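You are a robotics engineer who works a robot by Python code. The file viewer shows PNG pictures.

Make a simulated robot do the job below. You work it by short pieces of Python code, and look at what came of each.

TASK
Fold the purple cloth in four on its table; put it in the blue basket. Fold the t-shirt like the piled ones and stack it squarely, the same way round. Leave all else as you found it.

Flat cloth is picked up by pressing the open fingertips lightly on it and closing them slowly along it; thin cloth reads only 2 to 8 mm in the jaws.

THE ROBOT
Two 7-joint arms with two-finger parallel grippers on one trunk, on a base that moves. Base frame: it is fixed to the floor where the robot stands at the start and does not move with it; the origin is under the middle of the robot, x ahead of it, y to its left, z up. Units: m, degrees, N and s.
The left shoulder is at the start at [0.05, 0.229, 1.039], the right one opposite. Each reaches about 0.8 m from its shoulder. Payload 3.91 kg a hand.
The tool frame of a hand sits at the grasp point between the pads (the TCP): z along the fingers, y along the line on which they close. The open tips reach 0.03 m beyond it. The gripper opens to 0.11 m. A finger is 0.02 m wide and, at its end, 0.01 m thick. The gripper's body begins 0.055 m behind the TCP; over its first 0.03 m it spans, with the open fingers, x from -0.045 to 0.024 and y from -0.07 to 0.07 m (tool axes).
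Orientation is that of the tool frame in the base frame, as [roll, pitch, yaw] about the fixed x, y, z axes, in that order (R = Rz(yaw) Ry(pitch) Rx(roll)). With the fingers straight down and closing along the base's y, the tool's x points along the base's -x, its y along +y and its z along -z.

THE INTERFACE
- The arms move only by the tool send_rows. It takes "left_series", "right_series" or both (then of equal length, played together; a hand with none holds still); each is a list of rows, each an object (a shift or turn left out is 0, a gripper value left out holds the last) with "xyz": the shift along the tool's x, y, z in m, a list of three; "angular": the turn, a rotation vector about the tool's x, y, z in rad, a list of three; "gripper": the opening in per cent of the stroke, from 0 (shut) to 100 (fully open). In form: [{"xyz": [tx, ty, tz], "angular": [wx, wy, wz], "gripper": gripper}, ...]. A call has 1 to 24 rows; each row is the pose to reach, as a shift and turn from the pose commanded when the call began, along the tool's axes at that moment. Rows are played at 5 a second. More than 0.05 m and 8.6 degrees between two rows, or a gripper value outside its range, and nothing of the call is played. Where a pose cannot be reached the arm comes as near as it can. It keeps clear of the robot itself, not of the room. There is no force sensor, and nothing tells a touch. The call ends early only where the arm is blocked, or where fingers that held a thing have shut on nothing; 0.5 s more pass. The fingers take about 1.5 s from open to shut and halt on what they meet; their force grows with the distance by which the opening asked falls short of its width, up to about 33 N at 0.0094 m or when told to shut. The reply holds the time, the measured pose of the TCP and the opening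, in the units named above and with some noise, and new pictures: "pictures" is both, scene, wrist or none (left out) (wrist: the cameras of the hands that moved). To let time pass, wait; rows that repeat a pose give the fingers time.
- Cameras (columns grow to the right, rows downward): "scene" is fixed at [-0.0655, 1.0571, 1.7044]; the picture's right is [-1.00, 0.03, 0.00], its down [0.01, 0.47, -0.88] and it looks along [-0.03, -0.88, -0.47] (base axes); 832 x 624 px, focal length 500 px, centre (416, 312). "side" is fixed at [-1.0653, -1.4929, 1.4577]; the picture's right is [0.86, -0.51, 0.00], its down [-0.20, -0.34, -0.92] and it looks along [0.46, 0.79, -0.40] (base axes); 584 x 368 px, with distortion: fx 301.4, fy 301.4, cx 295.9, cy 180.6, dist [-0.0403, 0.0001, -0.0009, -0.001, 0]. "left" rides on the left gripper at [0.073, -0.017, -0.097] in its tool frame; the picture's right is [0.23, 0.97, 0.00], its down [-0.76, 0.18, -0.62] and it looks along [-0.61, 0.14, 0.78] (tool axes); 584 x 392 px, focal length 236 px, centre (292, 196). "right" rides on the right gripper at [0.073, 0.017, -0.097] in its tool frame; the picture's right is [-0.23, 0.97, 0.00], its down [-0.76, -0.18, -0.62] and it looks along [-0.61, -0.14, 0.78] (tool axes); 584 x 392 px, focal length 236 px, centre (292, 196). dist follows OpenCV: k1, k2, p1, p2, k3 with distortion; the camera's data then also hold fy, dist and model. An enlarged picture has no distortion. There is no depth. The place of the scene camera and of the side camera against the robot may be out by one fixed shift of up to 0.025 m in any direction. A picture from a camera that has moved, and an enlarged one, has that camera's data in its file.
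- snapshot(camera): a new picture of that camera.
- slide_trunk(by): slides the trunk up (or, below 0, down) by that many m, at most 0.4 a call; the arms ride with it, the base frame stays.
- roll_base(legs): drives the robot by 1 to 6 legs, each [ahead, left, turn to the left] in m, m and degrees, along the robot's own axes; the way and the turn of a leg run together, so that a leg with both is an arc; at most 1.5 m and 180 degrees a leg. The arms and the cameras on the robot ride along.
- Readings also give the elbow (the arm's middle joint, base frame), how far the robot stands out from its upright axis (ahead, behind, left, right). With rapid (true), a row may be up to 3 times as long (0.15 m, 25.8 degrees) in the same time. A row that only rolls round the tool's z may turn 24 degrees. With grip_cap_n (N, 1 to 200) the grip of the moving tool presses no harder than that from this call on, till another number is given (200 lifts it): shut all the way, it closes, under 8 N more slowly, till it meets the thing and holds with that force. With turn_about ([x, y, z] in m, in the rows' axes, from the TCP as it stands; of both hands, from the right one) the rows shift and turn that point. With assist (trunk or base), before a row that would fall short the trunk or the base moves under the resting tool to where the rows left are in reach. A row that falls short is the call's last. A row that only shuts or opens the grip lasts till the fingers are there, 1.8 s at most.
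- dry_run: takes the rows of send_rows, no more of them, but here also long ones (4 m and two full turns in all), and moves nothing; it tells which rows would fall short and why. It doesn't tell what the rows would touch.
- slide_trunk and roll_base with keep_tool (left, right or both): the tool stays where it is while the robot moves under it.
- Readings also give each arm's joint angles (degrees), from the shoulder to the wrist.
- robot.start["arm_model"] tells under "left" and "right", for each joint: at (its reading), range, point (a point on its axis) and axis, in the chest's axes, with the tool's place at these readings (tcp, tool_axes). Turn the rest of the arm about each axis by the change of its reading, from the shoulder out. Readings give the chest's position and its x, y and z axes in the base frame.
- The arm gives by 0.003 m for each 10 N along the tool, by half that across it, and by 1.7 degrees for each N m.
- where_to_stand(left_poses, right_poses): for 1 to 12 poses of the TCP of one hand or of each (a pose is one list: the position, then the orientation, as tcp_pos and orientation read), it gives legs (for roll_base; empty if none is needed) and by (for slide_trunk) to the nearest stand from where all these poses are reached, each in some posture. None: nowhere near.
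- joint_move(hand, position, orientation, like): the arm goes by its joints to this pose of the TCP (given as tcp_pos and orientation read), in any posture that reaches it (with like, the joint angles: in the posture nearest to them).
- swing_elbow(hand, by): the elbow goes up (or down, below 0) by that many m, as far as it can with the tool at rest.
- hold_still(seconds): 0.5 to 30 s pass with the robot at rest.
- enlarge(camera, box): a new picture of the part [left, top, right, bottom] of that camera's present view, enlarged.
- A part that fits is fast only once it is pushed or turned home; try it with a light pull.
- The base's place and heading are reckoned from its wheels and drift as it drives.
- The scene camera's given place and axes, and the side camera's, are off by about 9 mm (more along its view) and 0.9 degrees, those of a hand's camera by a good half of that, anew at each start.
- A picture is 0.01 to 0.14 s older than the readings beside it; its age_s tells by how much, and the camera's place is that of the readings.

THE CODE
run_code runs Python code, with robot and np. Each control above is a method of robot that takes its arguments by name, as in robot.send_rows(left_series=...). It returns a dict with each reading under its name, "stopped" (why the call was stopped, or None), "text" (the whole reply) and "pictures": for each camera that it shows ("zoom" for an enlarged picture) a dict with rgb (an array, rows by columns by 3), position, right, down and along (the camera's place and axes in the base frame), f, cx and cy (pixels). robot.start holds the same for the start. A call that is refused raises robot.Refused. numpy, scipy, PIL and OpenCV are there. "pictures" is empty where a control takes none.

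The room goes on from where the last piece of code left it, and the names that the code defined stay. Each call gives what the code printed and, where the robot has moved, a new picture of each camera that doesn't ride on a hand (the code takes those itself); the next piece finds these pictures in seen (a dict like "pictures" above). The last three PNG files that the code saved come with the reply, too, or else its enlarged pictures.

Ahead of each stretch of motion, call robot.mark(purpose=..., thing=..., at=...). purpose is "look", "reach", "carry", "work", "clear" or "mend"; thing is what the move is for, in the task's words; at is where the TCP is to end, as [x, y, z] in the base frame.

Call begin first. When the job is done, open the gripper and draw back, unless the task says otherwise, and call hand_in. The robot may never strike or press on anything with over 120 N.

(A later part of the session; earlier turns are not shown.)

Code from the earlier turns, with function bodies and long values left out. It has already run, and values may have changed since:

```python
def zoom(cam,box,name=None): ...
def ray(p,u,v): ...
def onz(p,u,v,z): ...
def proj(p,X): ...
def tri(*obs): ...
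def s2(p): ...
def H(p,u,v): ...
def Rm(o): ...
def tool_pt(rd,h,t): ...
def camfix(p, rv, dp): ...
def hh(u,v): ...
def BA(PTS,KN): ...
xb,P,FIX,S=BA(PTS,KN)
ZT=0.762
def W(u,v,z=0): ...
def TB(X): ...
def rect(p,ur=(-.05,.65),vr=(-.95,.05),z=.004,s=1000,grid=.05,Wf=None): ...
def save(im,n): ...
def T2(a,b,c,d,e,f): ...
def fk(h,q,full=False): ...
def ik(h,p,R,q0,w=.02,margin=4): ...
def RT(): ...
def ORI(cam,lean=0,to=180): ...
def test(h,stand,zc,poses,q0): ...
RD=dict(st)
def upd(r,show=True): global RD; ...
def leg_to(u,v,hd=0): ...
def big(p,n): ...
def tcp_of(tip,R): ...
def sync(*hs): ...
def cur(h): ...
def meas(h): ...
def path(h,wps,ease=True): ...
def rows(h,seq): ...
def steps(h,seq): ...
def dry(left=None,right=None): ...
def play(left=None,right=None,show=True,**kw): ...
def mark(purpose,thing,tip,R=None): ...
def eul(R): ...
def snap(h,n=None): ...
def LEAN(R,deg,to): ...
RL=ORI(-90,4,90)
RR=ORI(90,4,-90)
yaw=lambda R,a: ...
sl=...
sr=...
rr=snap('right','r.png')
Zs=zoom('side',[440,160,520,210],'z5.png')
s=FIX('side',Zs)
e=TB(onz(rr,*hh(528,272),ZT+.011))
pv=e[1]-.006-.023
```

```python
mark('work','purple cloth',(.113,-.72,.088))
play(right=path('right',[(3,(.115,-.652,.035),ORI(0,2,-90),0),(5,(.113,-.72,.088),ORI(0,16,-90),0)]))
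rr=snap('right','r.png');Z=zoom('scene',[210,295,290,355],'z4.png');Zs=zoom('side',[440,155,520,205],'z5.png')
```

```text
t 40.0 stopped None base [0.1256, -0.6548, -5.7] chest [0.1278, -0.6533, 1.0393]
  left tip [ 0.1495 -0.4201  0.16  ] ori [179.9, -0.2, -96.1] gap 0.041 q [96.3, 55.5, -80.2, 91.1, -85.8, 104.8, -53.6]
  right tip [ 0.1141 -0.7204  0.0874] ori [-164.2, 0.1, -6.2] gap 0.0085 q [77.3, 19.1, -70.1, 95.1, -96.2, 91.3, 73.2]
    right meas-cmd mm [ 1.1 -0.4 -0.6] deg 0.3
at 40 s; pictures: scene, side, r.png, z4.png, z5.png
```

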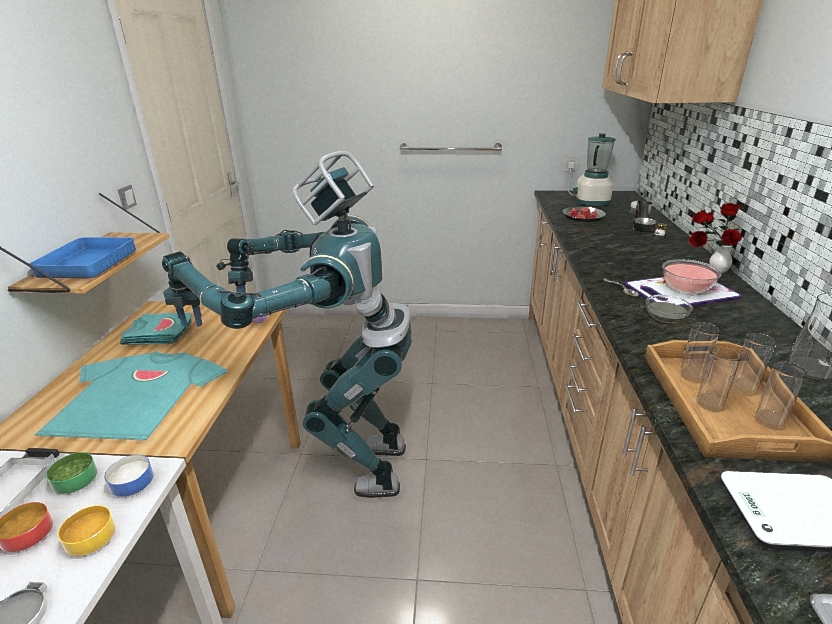

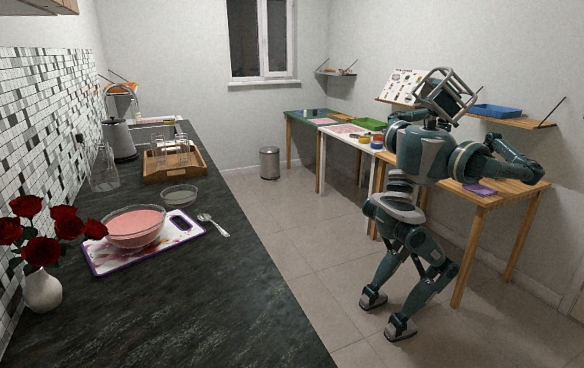

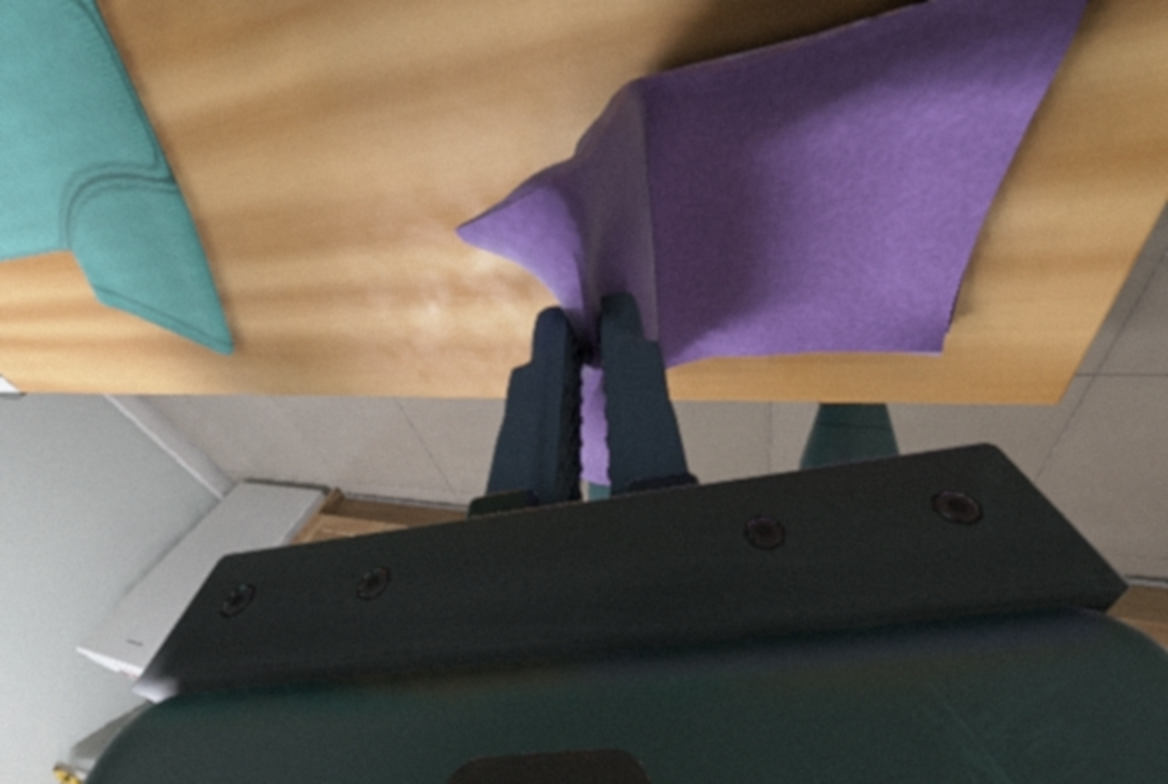

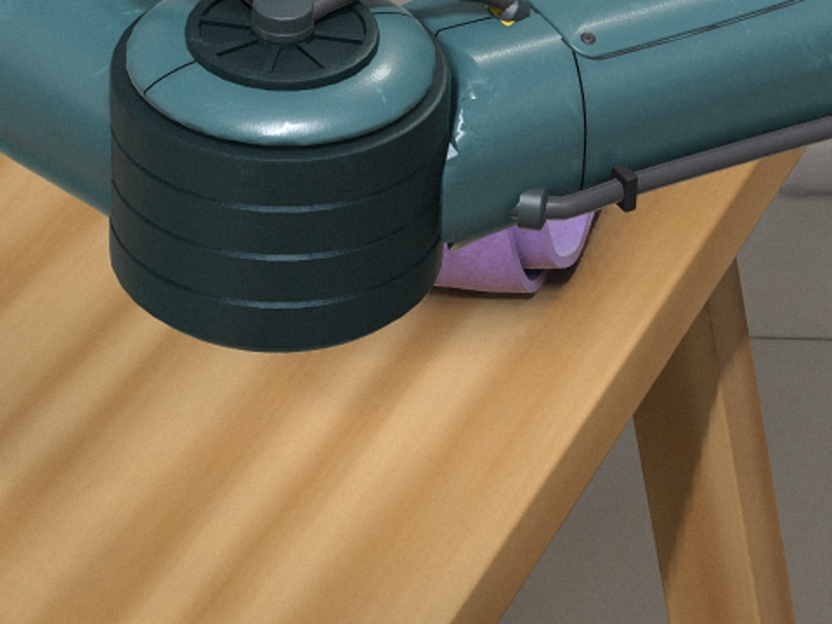

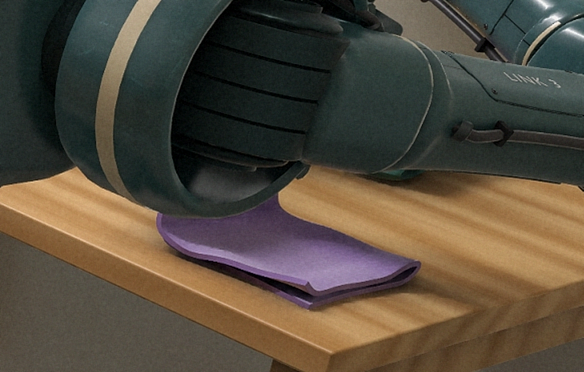

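```python
for u,v in((942,350),(985,215),(1085,5),(900,12),(700,358)):print(TB(onz(rr,*hh(u,v),ZT+.011)))
s=FIX('side',Zs);print('right end',TB(onz(s,311,308,ZT)),TB(onz(s,313,291,ZT+.011)),TB(onz(s,421,264,ZT+.012)))
ve=TB(onz(rr,*hh(1000,185),ZT+.011))[1];print(ve)
sr=path('right',[(4,(.111,-.772,.072),ORI(0,32,-90),0),(4,(.110,ve+.034,.036),ORI(0,45,-90),0)])
dry(right=sr)
mark('work','purple cloth',(.110,ve+.026,.028),ORI(0,45,-90))
play(right=sr)
rr=snap('right','r.png');Zs=zoom('side',[440,155,520,205],'z5.png')
```

```text
[ 0.043  -0.8424  0.011 ]
[ 0.1009 -0.8438  0.011 ]
[ 0.1571 -0.8526  0.011 ]
[ 0.1657 -0.8087  0.011 ]
[ 0.043  -0.7418  0.011 ]
right end [ 0.0516 -0.8421  0.    ] [ 0.0566 -0.8372  0.011 ] [ 0.175  -0.8416  0.012 ]
-0.8455422864738823
right 8 (np.float64(0.016), np.float64(4.0))
every row is in reach
t 42.1 stopped None base [0.1256, -0.6548, -5.7] chest [0.1277, -0.6534, 1.0394]
  left tip [ 0.1495 -0.4202  0.1601] ori [179.9, -0.2, -96.1] gap 0.041 q [96.3, 55.5, -80.3, 91.1, -85.8, 104.8, -53.6]
  right tip [ 0.1109 -0.812   0.0357] ori [-135.1, -0.2, -6.4] gap 0.0081 q [52.0, 46.2, -56.2, 104.8, -83.5, 66.3, 45.2]
    right meas-cmd mm [ 0.9 -0.4 -0.3] deg 0.5
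at 42 s; pictures: scene, side, r.png, z5.png
```

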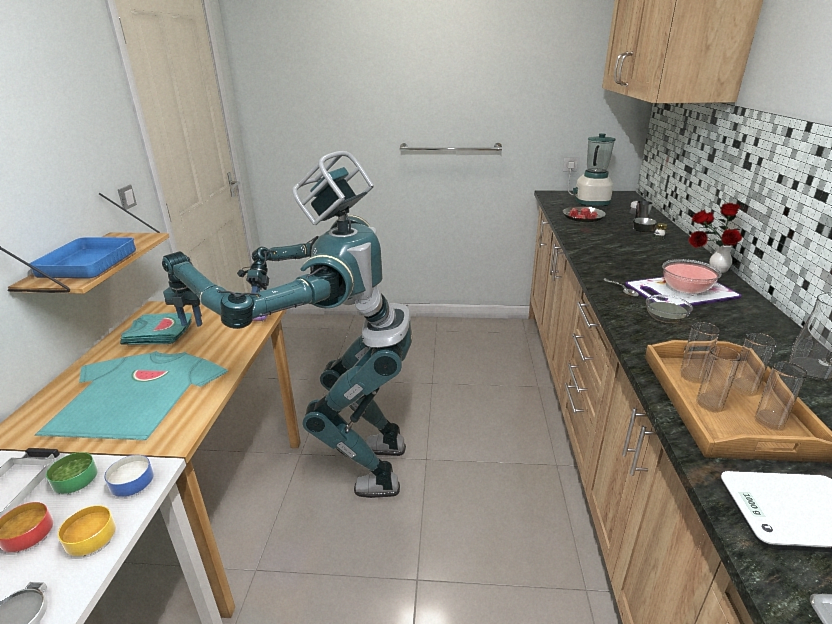

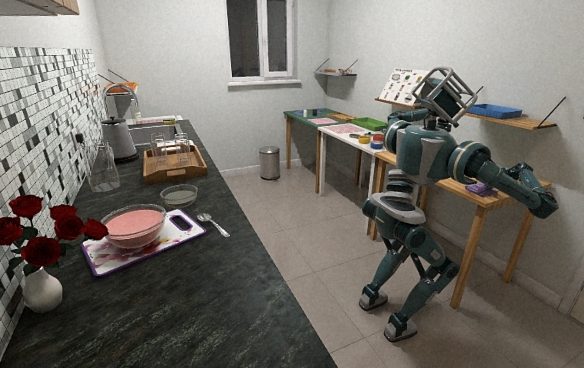

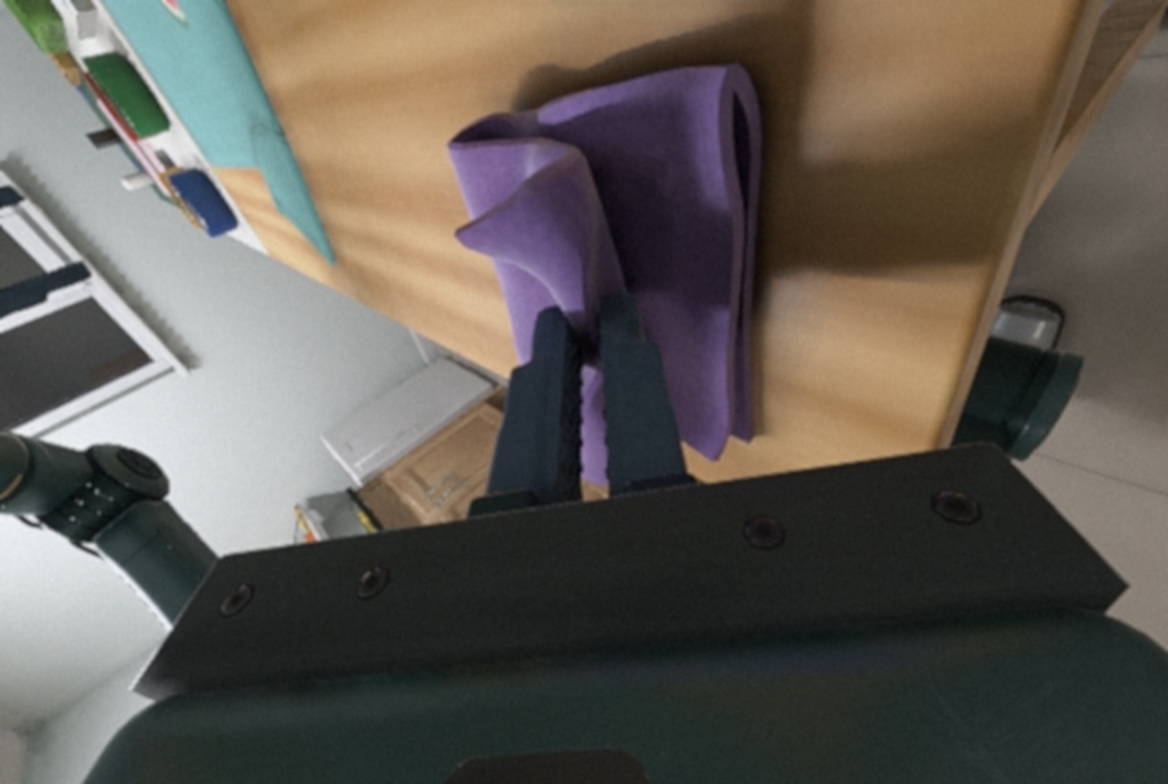

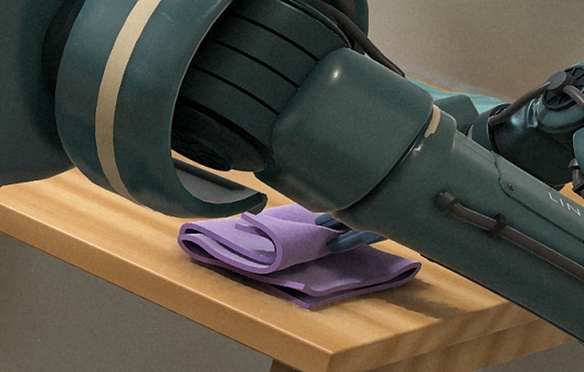

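```python
play(right=path('right',[(2,(.111,-.820,.031),None,0)]),show=False)
mark('clear','purple cloth',(.111,-.83,.042),ORI(0,45,-90))
play(right=path('right',[(4,(.111,-.828,.042),None,.04)]))
rr=snap('right','r.png');Zs=zoom('side',[440,155,520,205],'z5.png')
```

```text
t 44.2 stopped None base [0.1256, -0.6548, -5.7] chest [0.1277, -0.6534, 1.0393]
  left tip [ 0.1496 -0.4203  0.16  ] ori [179.9, -0.2, -96.1] gap 0.041 q [96.4, 55.5, -80.3, 91.1, -85.8, 104.8, -53.6]
  right tip [ 0.1116 -0.8284  0.0414] ori [-135.3, -0.1, -6.4] gap 0.0398 q [52.1, 48.3, -55.0, 104.8, -81.4, 67.5, 43.5]
    right meas-cmd mm [ 0.6 -0.4 -0.6] deg 0.5
at 45 s; pictures: scene, side, r.png, z5.png
```

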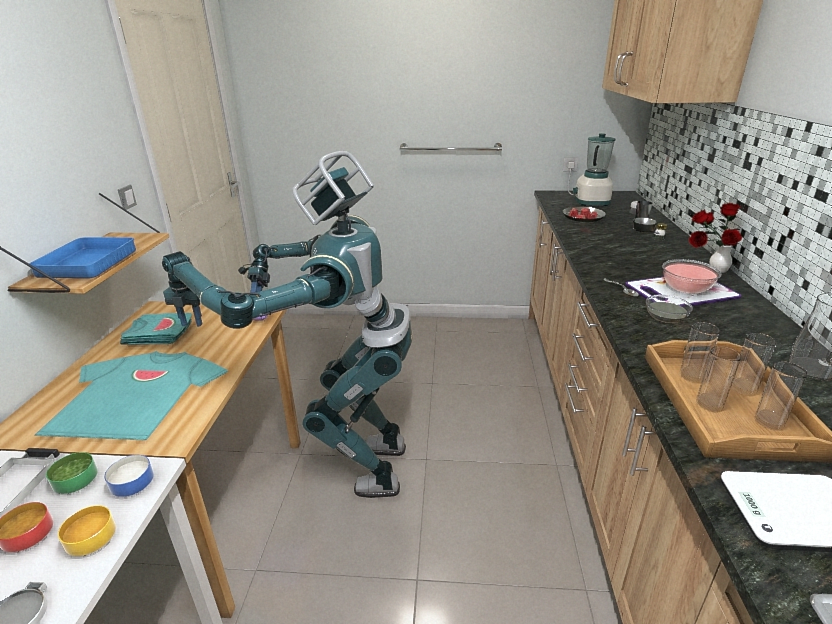

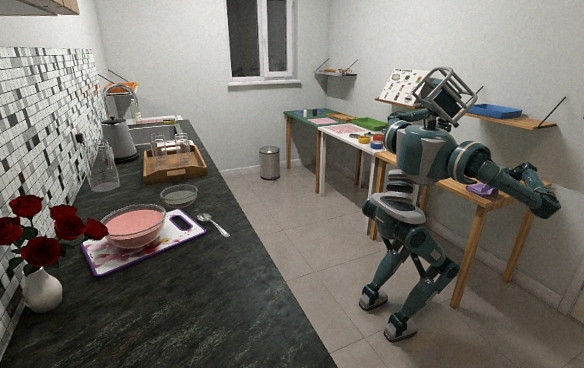

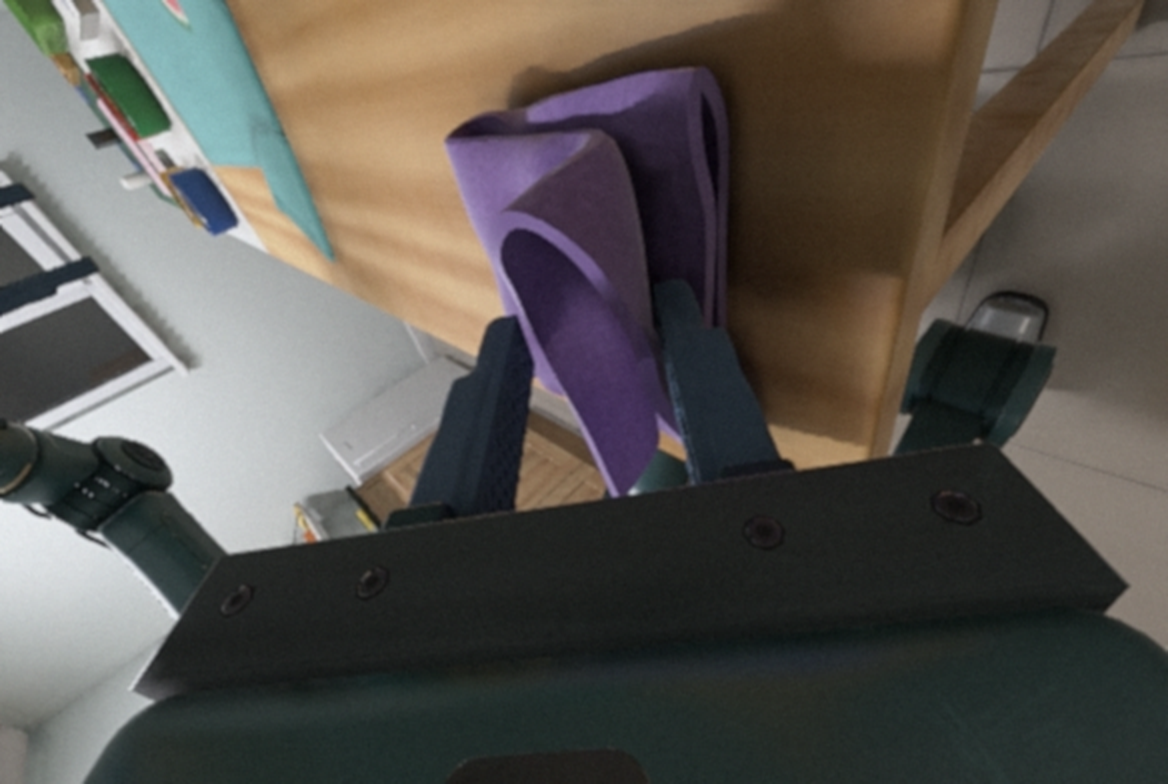

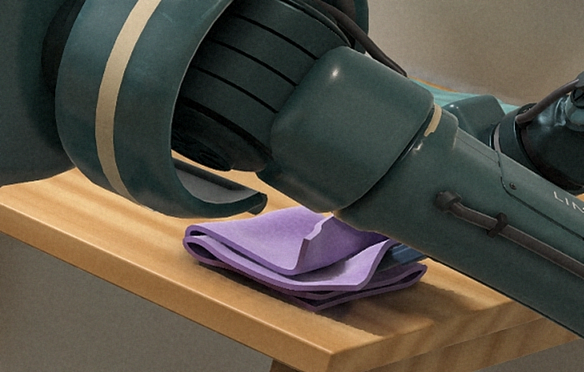

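```python
sr=path('right',[(4,(.111,-.878,.044),None,.04),(3,(.111,-.885,.085),ORI(0,32,-90),.05),(6,(.112,-.77,.10),ORI(0,2,-90),.06),(3,(.112,-.738,.07),ORI(0,8,90),.06)])
dry(right=sr)
mark('clear','purple cloth',(.111,-.885,.085))
play(right=sr)
rr=snap('right','r.png');Zs=zoom('side',[440,155,520,205],'z5.png')
```

```text
right 16 (np.float64(0.029), np.float64(5.0))
every row is in reach
t 48.2 stopped None base [0.1256, -0.6549, -5.7] chest [0.1276, -0.6536, 1.0395]
  left tip [ 0.1496 -0.4206  0.1604] ori [179.9, -0.2, -96.1] gap 0.041 q [96.4, 55.5, -80.3, 91.1, -85.8, 104.8, -53.6]
  right tip [ 0.1123 -0.7382  0.069 ] ori [171.9, -0.1, -6.4] gap 0.0599 q [89.7, 8.9, -87.9, 85.5, -92.4, 99.9, 76.8]
    right meas-cmd mm [ 0.3 -0.2 -1. ] deg 0.4
at 48 s; pictures: scene, side, r.png, z5.png
```

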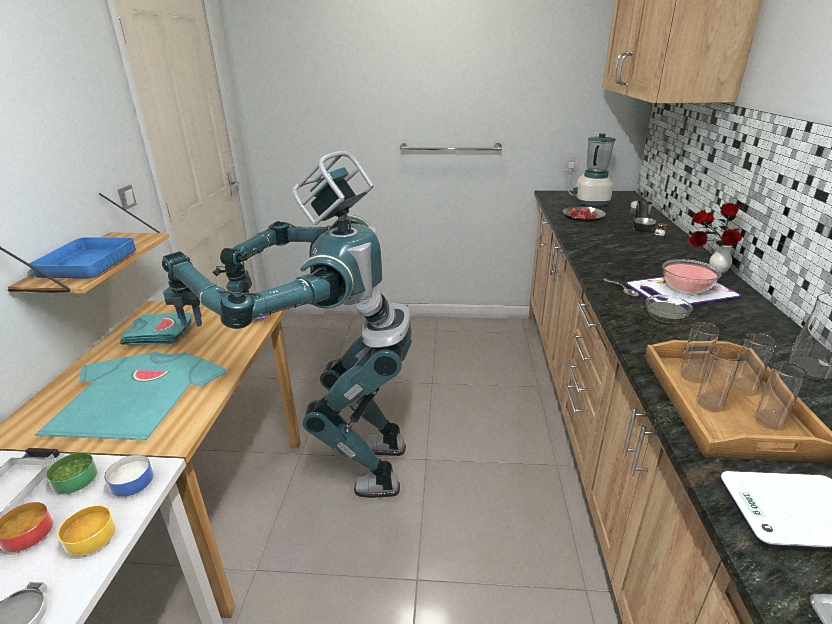

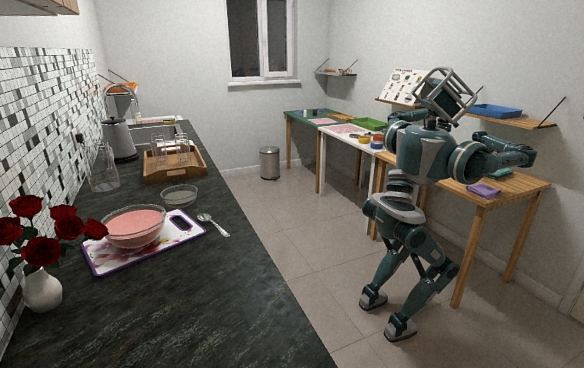

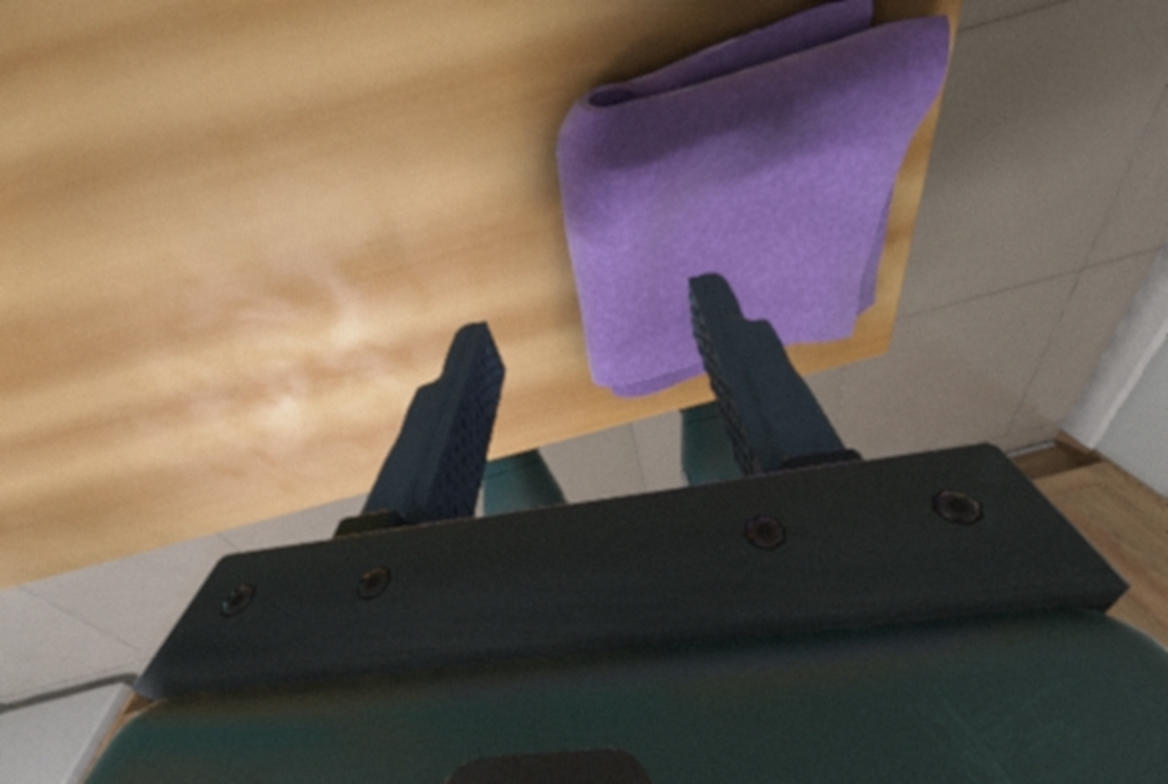

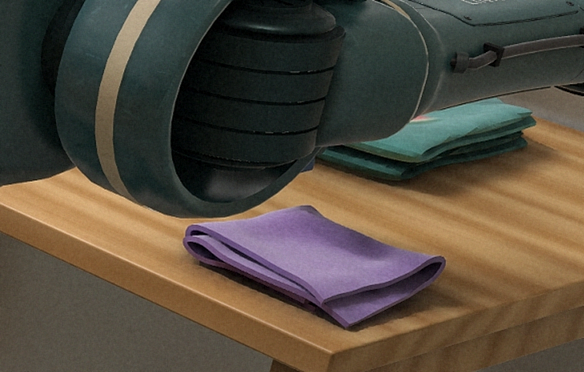

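```python
s=FIX('side',Zs)
for n,a,b in(('top far corner',(948,18),(444,260)),('top near corner',(852,336),(322,303)),('2nd near corner',(874,303),(346,323))):
    X,r_=tri((rr,*hh(*a)),(s,*b));print(n,TB(X),r_)
print('lower far',TB(onz(rr,*hh(872,3),ZT+.014)),'lower near',TB(onz(s,305,303,ZT+.002)))
for u,v in((575,105),(558,160),(572,270),(594,380)):print('crease',TB(onz(rr,*hh(u,v),ZT+.02)))
print(TB(onz(s,186,232,ZT+.025)),TB(onz(s,184,243,ZT+.014)))
save(rect(rr,ur=(0,.22),vr=(-.92,-.66),z=.016,s=3000,grid=.02),'a.png')
Z=zoom('side',[460,177,505,205],'z5.png')
```

```text
top far corner [ 0.1569 -0.8675  0.0306] [0.0014, 0.0014]
top near corner [ 0.0339 -0.8606  0.0161] [0.0014, 0.0014]
2nd near corner [ 0.0417 -0.8769  0.0056] [0.0016, 0.0016]
lower far [ 0.1654 -0.855   0.014 ] lower near [ 0.0512 -0.8371  0.002 ]
crease [ 0.1631 -0.7535  0.02  ]
crease [ 0.149  -0.7438  0.02  ]
crease [ 0.1095 -0.7384  0.02  ]
crease [ 0.0548 -0.7347  0.02  ]
[ 0.0344 -0.7439  0.025 ] [ 0.0382 -0.742   0.014 ]
at 48 s; pictures: a.png, z5.png
```

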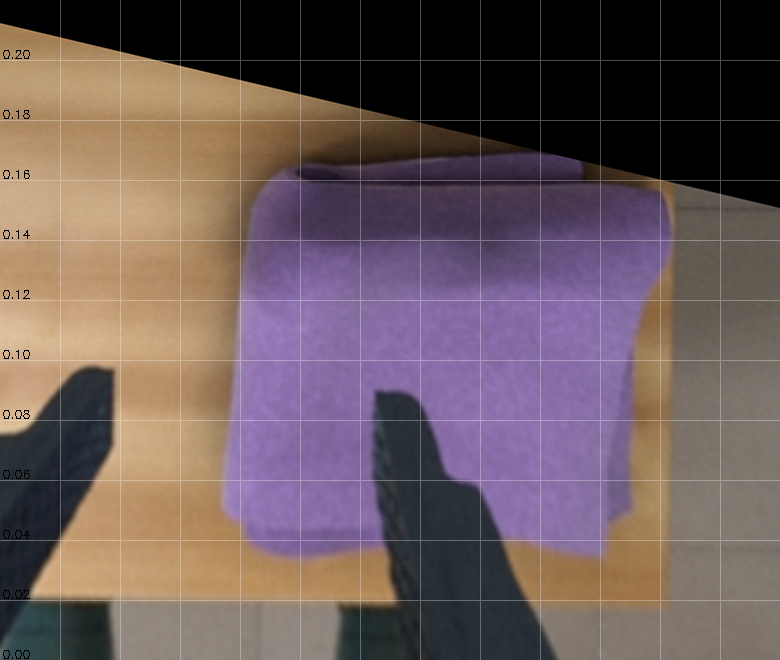

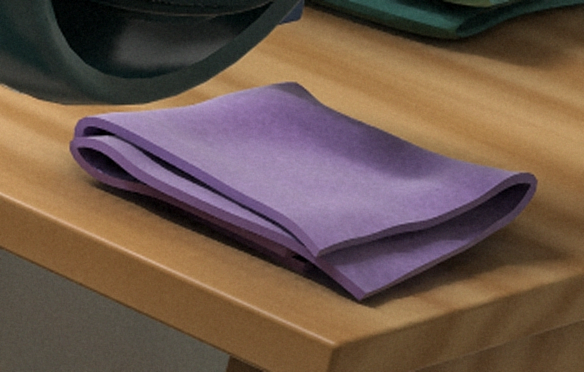

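```python
Rp=ORI(0,10,90)
mark('reach','purple cloth',(.102,-.757,.008),Rp)
play(right=path('right',[(3,(.103,-.756,.025),Rp,.054),(3,(.102,-.757,.0075),Rp,.054)]))
mark('work','purple cloth',(.102,-.757,.009),Rp)
play(right=path('right',[(6,(.102,-.757,.009),Rp,0)]))
rr=snap('right','r.png');Z=zoom('side',[455,170,510,205],'z5.png')
```

```text
t 49.7 stopped None base [0.1256, -0.6548, -5.7] chest [0.1275, -0.6534, 1.0395]
  left tip [ 0.1495 -0.4202  0.1601] ori [179.9, -0.2, -96.1] gap 0.041 q [96.3, 55.5, -80.3, 91.1, -85.8, 104.8, -53.6]
  right tip [ 0.1031 -0.757   0.0076] ori [170.0, -0.3, -6.4] gap 0.0542 q [84.5, 11.3, -92.8, 89.0, -97.6, 95.8, 78.3]
    right meas-cmd mm [ 1.1 -0.   0.1] deg 0.5
t 52.4 stopped None base [0.1256, -0.6548, -5.7] chest [0.1274, -0.6534, 1.0394]
  left tip [ 0.1493 -0.4202  0.1602] ori [179.9, -0.2, -96.1] gap 0.041 q [96.3, 55.5, -80.3, 91.1, -85.8, 104.8, -53.6]
  right tip [ 0.1031 -0.7575  0.0114] ori [169.6, -0.2, -6.1] gap 0.0122 q [84.9, 11.2, -92.7, 88.9, -97.3, 96.4, 78.0]
    right meas-cmd mm [ 1.1 -0.5  2.4] deg 0.5
at 52 s; pictures: scene, side, r.png, z5.png
```

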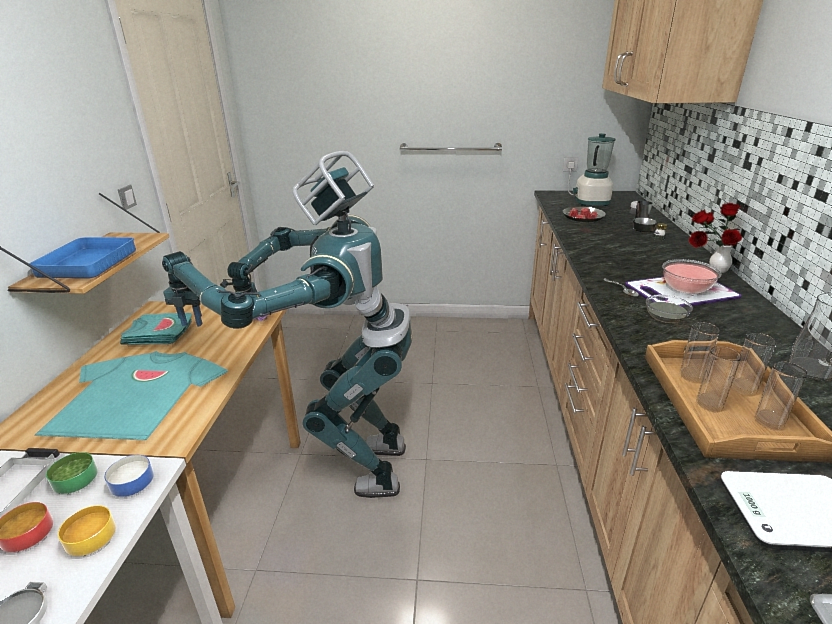

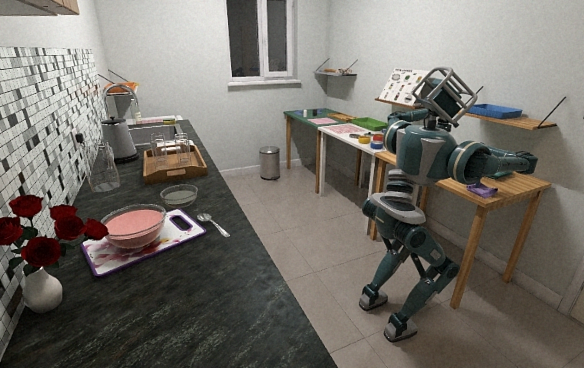

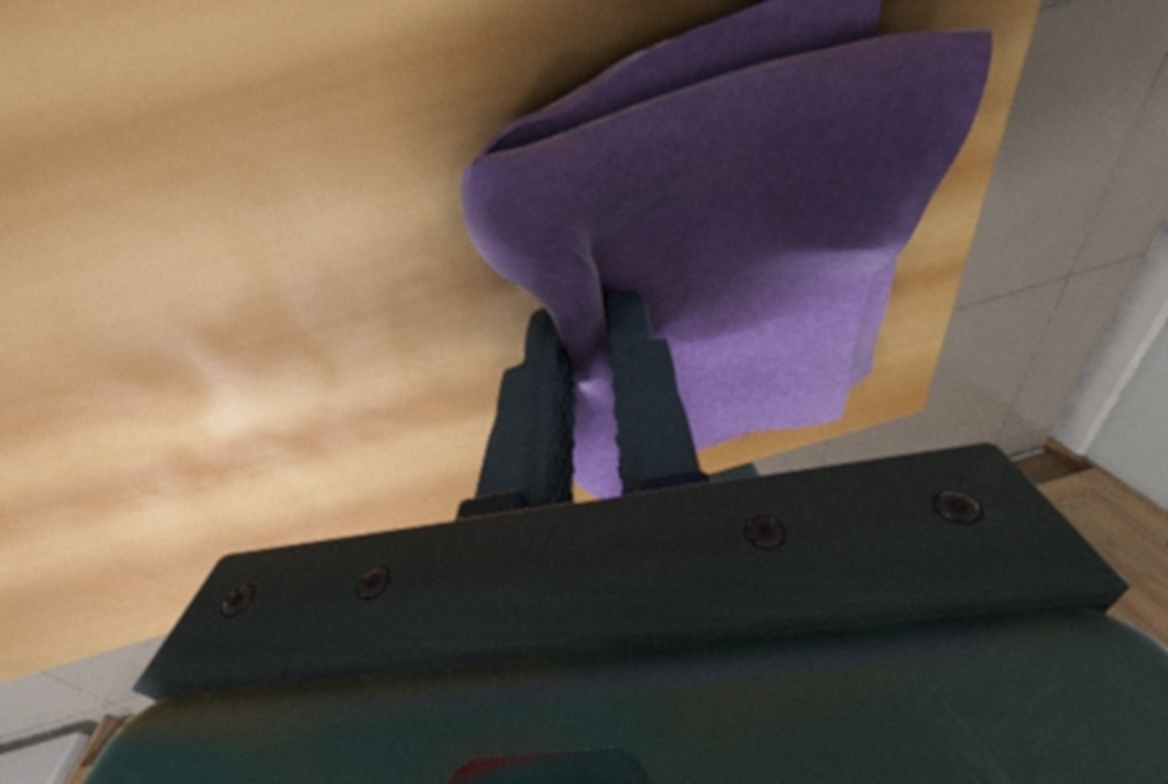

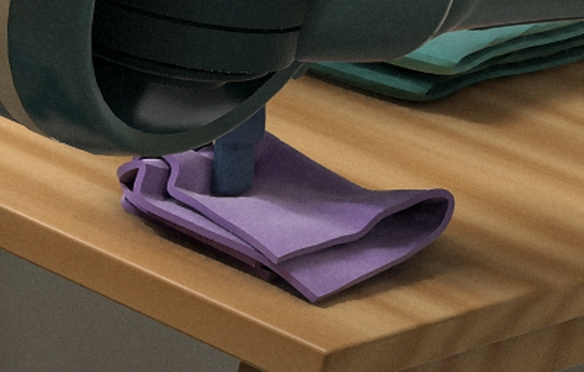

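```python
stand=(-.22,-.27);zc=1.18
qR=RD['right_joint angles'];qL=RD['left_joint angles']
test('right',stand,zc,[((.23,-.45,.53),ORI(90,25)),((.40,-.505,.54),ORI(90,50)),((.55,-.505,.49),ORI(90,55)),((.45,-.505,.385),ORI(90,38)),((.33,-.505,.47),ORI(90,38)),
  ((.216,-.465,0),ORI(90)),((.33,-.465,.19),ORI(90,15)),((.14,-.465,.01),ORI(90,30)),((.316,-.465,0),ORI(90)),((.15,-.465,.19),ORI(90)),((.316,-.465,0),ORI(90,-20)),
  ((.165,-.268,0),ORI(0,8,180)),((.2,-.3,.25),ORI(45,8,225)),((.31,-.33,.25),LEAN(ORI(90,8,-90),15,180)),((.1,-.33,.02),LEAN(ORI(90,8,-90),25,180))],qR)
test('left',stand,zc,[((.216,-.07,0),ORI(-90)),((.33,-.07,.19),ORI(-90,15)),((.14,-.07,.01),ORI(-90,30)),((.316,-.07,0),ORI(-90)),((.15,-.07,.19),ORI(-90)),((.316,-.07,0),ORI(-90,-20)),
  ((.29,-.268,0),ORI(0,8,0)),((.29,-.21,.25),ORI(45,8,45)),((.31,-.2,.25),LEAN(ORI(90,8,90),15,180)),((.1,-.2,.02),LEAN(ORI(90,8,90),25,180))],qL)
```

```text
right [ 0.23 -0.45  0.53] [123.  39. -73.  95. -81. 111. -31.] err 0.000 0.0 elbow [ 0.26 -0.41  0.14]
right [ 0.4   -0.505  0.54 ] [ 117.   41.  -80.   84. -107.   83.  -48.] err 0.000 0.0 elbow [ 0.27 -0.42  0.11]
right [ 0.55  -0.505  0.49 ] [ 107.   24.  -83.   47. -111.   61.  -63.] err 0.000 0.0 elbow [ 0.33 -0.33  0.09]
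right [ 0.45  -0.505  0.385] [ 104.   38.  -86.   76. -106.   75.  -50.] err 0.000 0.0 elbow [ 0.3  -0.4   0.06]
right [ 0.33  -0.505  0.47 ] [115.  49. -81.  98. -99.  90. -41.] err 0.000 0.0 elbow [ 0.25 -0.45  0.1 ]
right [ 0.216 -0.465  0.   ] [  71.   42. -102.   97. -108.   68.  -31.] err 0.000 0.0 elbow [ 0.28 -0.42 -0.08]
right [ 0.33  -0.465  0.19 ] [  90.   42.  -92.   94. -103.   78.  -36.] err 0.000 0.0 elbow [ 0.29 -0.42 -0.  ]
right [ 0.14  -0.465  0.01 ] [  87.   41. -140.  129. -160.   65.   28.] err 0.003 2.1 elbow [ 0.29 -0.42 -0.03]
right [ 0.316 -0.465  0.   ] [  75.   29. -104.   69.  -95.   66.  -48.] err 0.000 0.0 elbow [ 0.32 -0.36 -0.08]
right [ 0.15  -0.465  0.19 ] [ 95.  54. -97. 124. -89.  86. -20.] err 0.000 0.0 elbow [ 0.25 -0.47  0.01]
right [ 0.316 -0.465  0.   ] [ 71.  11. -96.  29. -84.  88. -72.] err 0.000 0.0 elbow [ 0.34 -0.27 -0.1 ]
right [ 0.165 -0.268  0.   ] [  39.   13.  -70.   98. -146.   96.   71.] err 0.000 0.0 elbow [ 0.25 -0.28 -0.23]
right [ 0.2  -0.3   0.25] [  71.   19.  -60.  107. -106.  111.   34.] err 0.000 0.0 elbow [ 0.34 -0.31 -0.09]
right [ 0.31 -0.33  0.25] [  77.   24.  -65.   93. -111.   96.  -29.] err 0.000 0.0 elbow [ 0.34 -0.34 -0.06]
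right [ 0.1  -0.33  0.02] [  54.   34. -102.  128. -160.   82.   11.] err 0.000 0.0 elbow [ 0.26 -0.39 -0.16]
left [ 0.216 -0.07   0.   ] [  65.   44.  -93.   97. -111.   73.  -33.] err 0.000 0.0 elbow [ 0.27  0.43 -0.1 ]
left [ 0.33 -0.07  0.19] [  83.   42.  -84.   94. -107.   83.  -38.] err 0.000 0.0 elbow [ 0.29  0.42 -0.03]
left [ 0.14 -0.07  0.01] [  85.   44. -137.  129. -160.   65.   24.] err 0.003 2.4 elbow [ 0.28  0.44 -0.03]
left [ 0.316 -0.07   0.   ] [  75.   30. -102.   69.  -96.   67.  -48.] err 0.000 0.0 elbow [ 0.32  0.37 -0.08]
left [ 0.15 -0.07  0.19] [ 94.  55. -96. 124. -90.  87. -21.] err 0.000 0.0 elbow [0.24 0.47 0.01]
left [ 0.316 -0.07   0.   ] [ 71.  12. -95.  29. -85.  88. -72.] err 0.000 0.0 elbow [ 0.34  0.27 -0.1 ]
left [ 0.29  -0.268  0.   ] [ 70.  -0. -96.  46. -95.  78.  48.] err 0.000 0.0 elbow [ 0.34  0.21 -0.11]
left [ 0.29 -0.21  0.25] [ 93.  20. -85.  76. -81.  95. 102.] err 0.000 0.0 elbow [0.35 0.32 0.02]
left [ 0.31 -0.2   0.25] [ 91.  29. -83.  94. -99.  83. 154.] err 0.000 0.0 elbow [0.33 0.36 0.01]
left [ 0.1  -0.2   0.02] [  31.   37.  -76.  129. -160.   86.  168.] err 0.006 3.9 elbow [ 0.19  0.4  -0.22]
at 52 s; pictures: none, as the robot has not moved
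```

```python
sr=path('right',[(3,(.103,-.765,.04),Rp,0),(4,(.11,-.80,.125),ORI(5,4,90),0),(12,(.14,-.84,.37),ORI(90,20,180),0)])
dry(right=sr)
mark('carry','purple cloth',(.14,-.84,.37),ORI(90,20,180))
play(right=sr)
rr=snap('right','r.png');Z=zoom('scene',[190,215,310,305],'z4.png');Z=zoom('side',[440,110,540,173],'z5.png')
```

```text
right 19 (np.float64(0.026), np.float64(7.2))
every row is in reach
t 56.7 stopped None base [0.1256, -0.6548, -5.7] chest [0.1278, -0.6534, 1.0389]
  left tip [ 0.1497 -0.4202  0.16  ] ori [179.9, -0.2, -96.1] gap 0.041 q [96.4, 55.5, -80.2, 91.0, -85.8, 104.9, -53.6]
  right tip [ 0.1401 -0.8401  0.37  ] ori [160.0, 0.3, 83.9] gap 0.0097 q [128.5, 26.0, -87.0, 84.5, -74.4, 102.7, -29.4]
    right meas-cmd mm [ 0.1 -0.1  0. ] deg 0.3
at 58 s; pictures: scene, side, r.png, z4.png, z5.png
```

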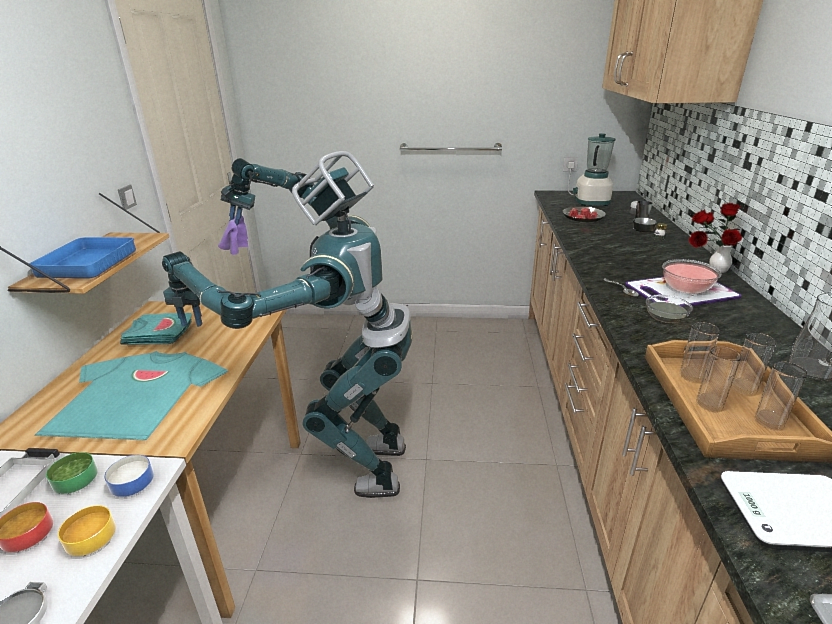

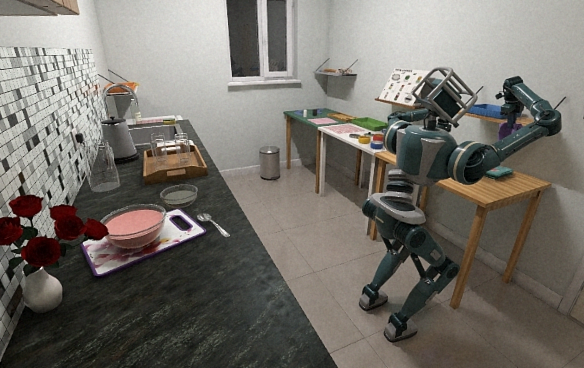

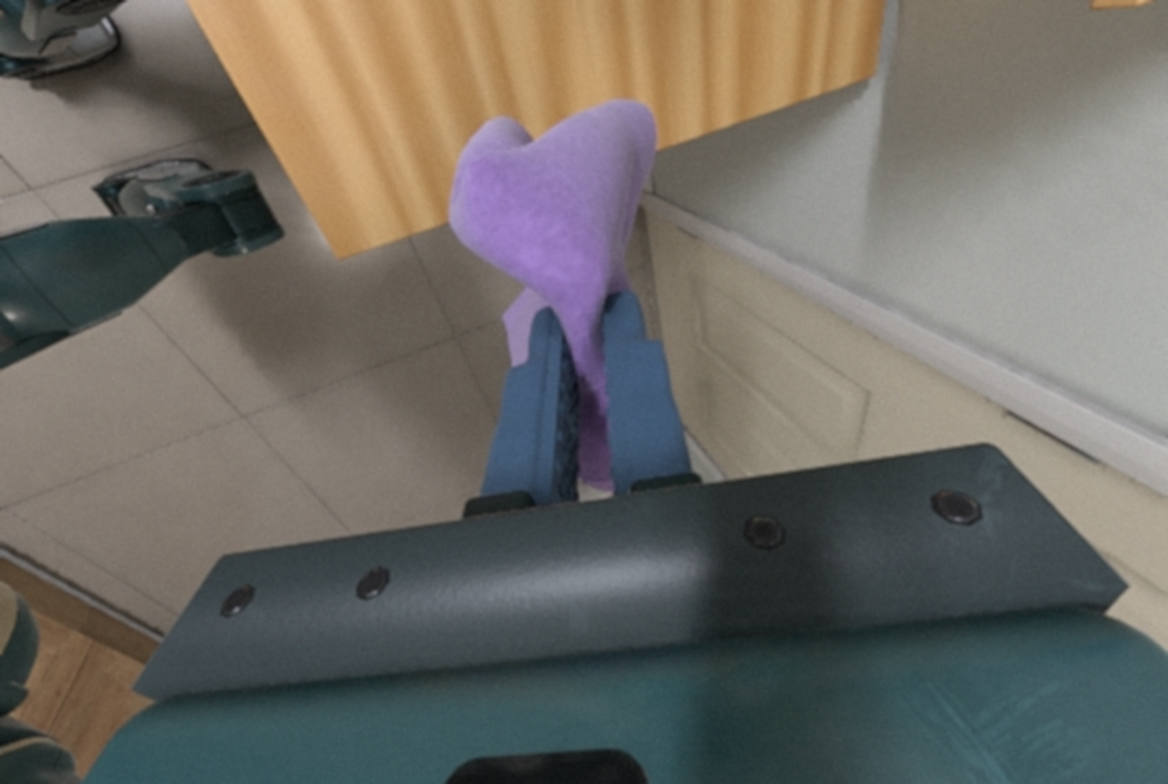

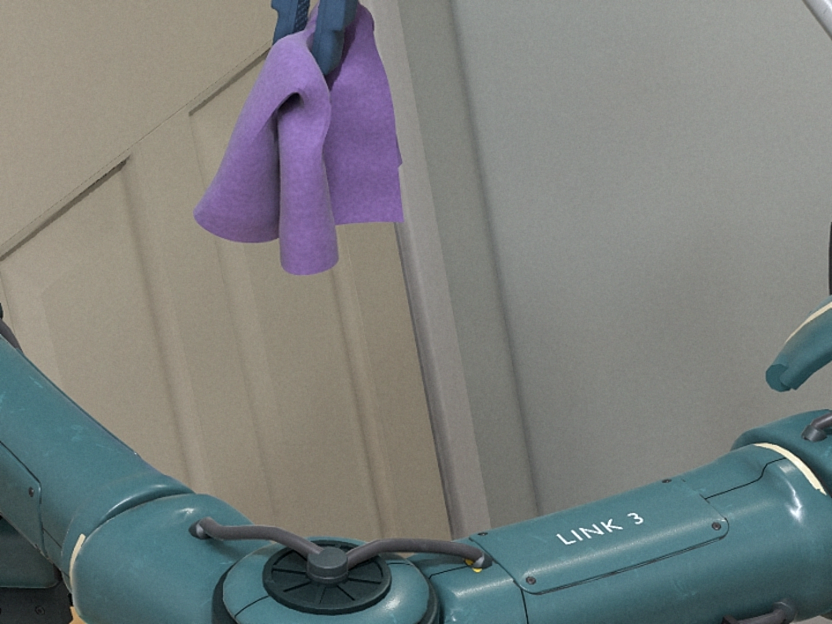

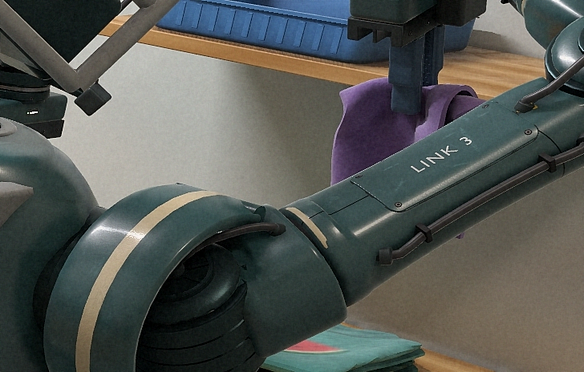

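```python
mark('carry','purple cloth',(.24,-.37,.52),ORI(90,20,180))
r=upd(robot.slide_trunk(by=.15))
lg=leg_to(-.235,-.275);print(lg)
r=upd(robot.roll_base(legs=[lg]));sync();print(r['stands out'])
l=snap('left','l.png');rr=snap('right','r.png');st3=dict(RD)
```

```text
t 60.0 stopped None base [0.1257, -0.6549, -5.7] chest [0.1282, -0.6534, 1.1885]
  left tip [ 0.1496 -0.4205  0.3096] ori [179.9, -0.2, -96.1] gap 0.041 q [97.2, 55.6, -81.4, 91.1, -85.3, 104.4, -53.6]
  right tip [ 0.1404 -0.8401  0.5188] ori [160.0, 0.3, 83.7] gap 0.0097 q [128.6, 26.0, -87.2, 84.6, -74.3, 102.5, -29.2]
[0.10393831814129778, 0.4629650569396675, -0.27436775071863106]
t 64.9 stopped None base [0.2792, -0.2062, -5.9] chest [0.2771, -0.2062, 1.1882]
  left tip [0.2517 0.0389 0.3105] ori [179.9, -0.2, -96.2] gap 0.041 q [97.2, 55.6, -81.3, 91.0, -85.3, 104.5, -53.7]
  right tip [ 0.2412 -0.3808  0.5192] ori [160.0, 0.3, 83.6] gap 0.0097 q [128.6, 26.0, -87.2, 84.6, -74.3, 102.6, -29.2]
[0.54, 0.3, 0.54, 0.41]
at 66 s; pictures: scene, side, l.png, r.png
```

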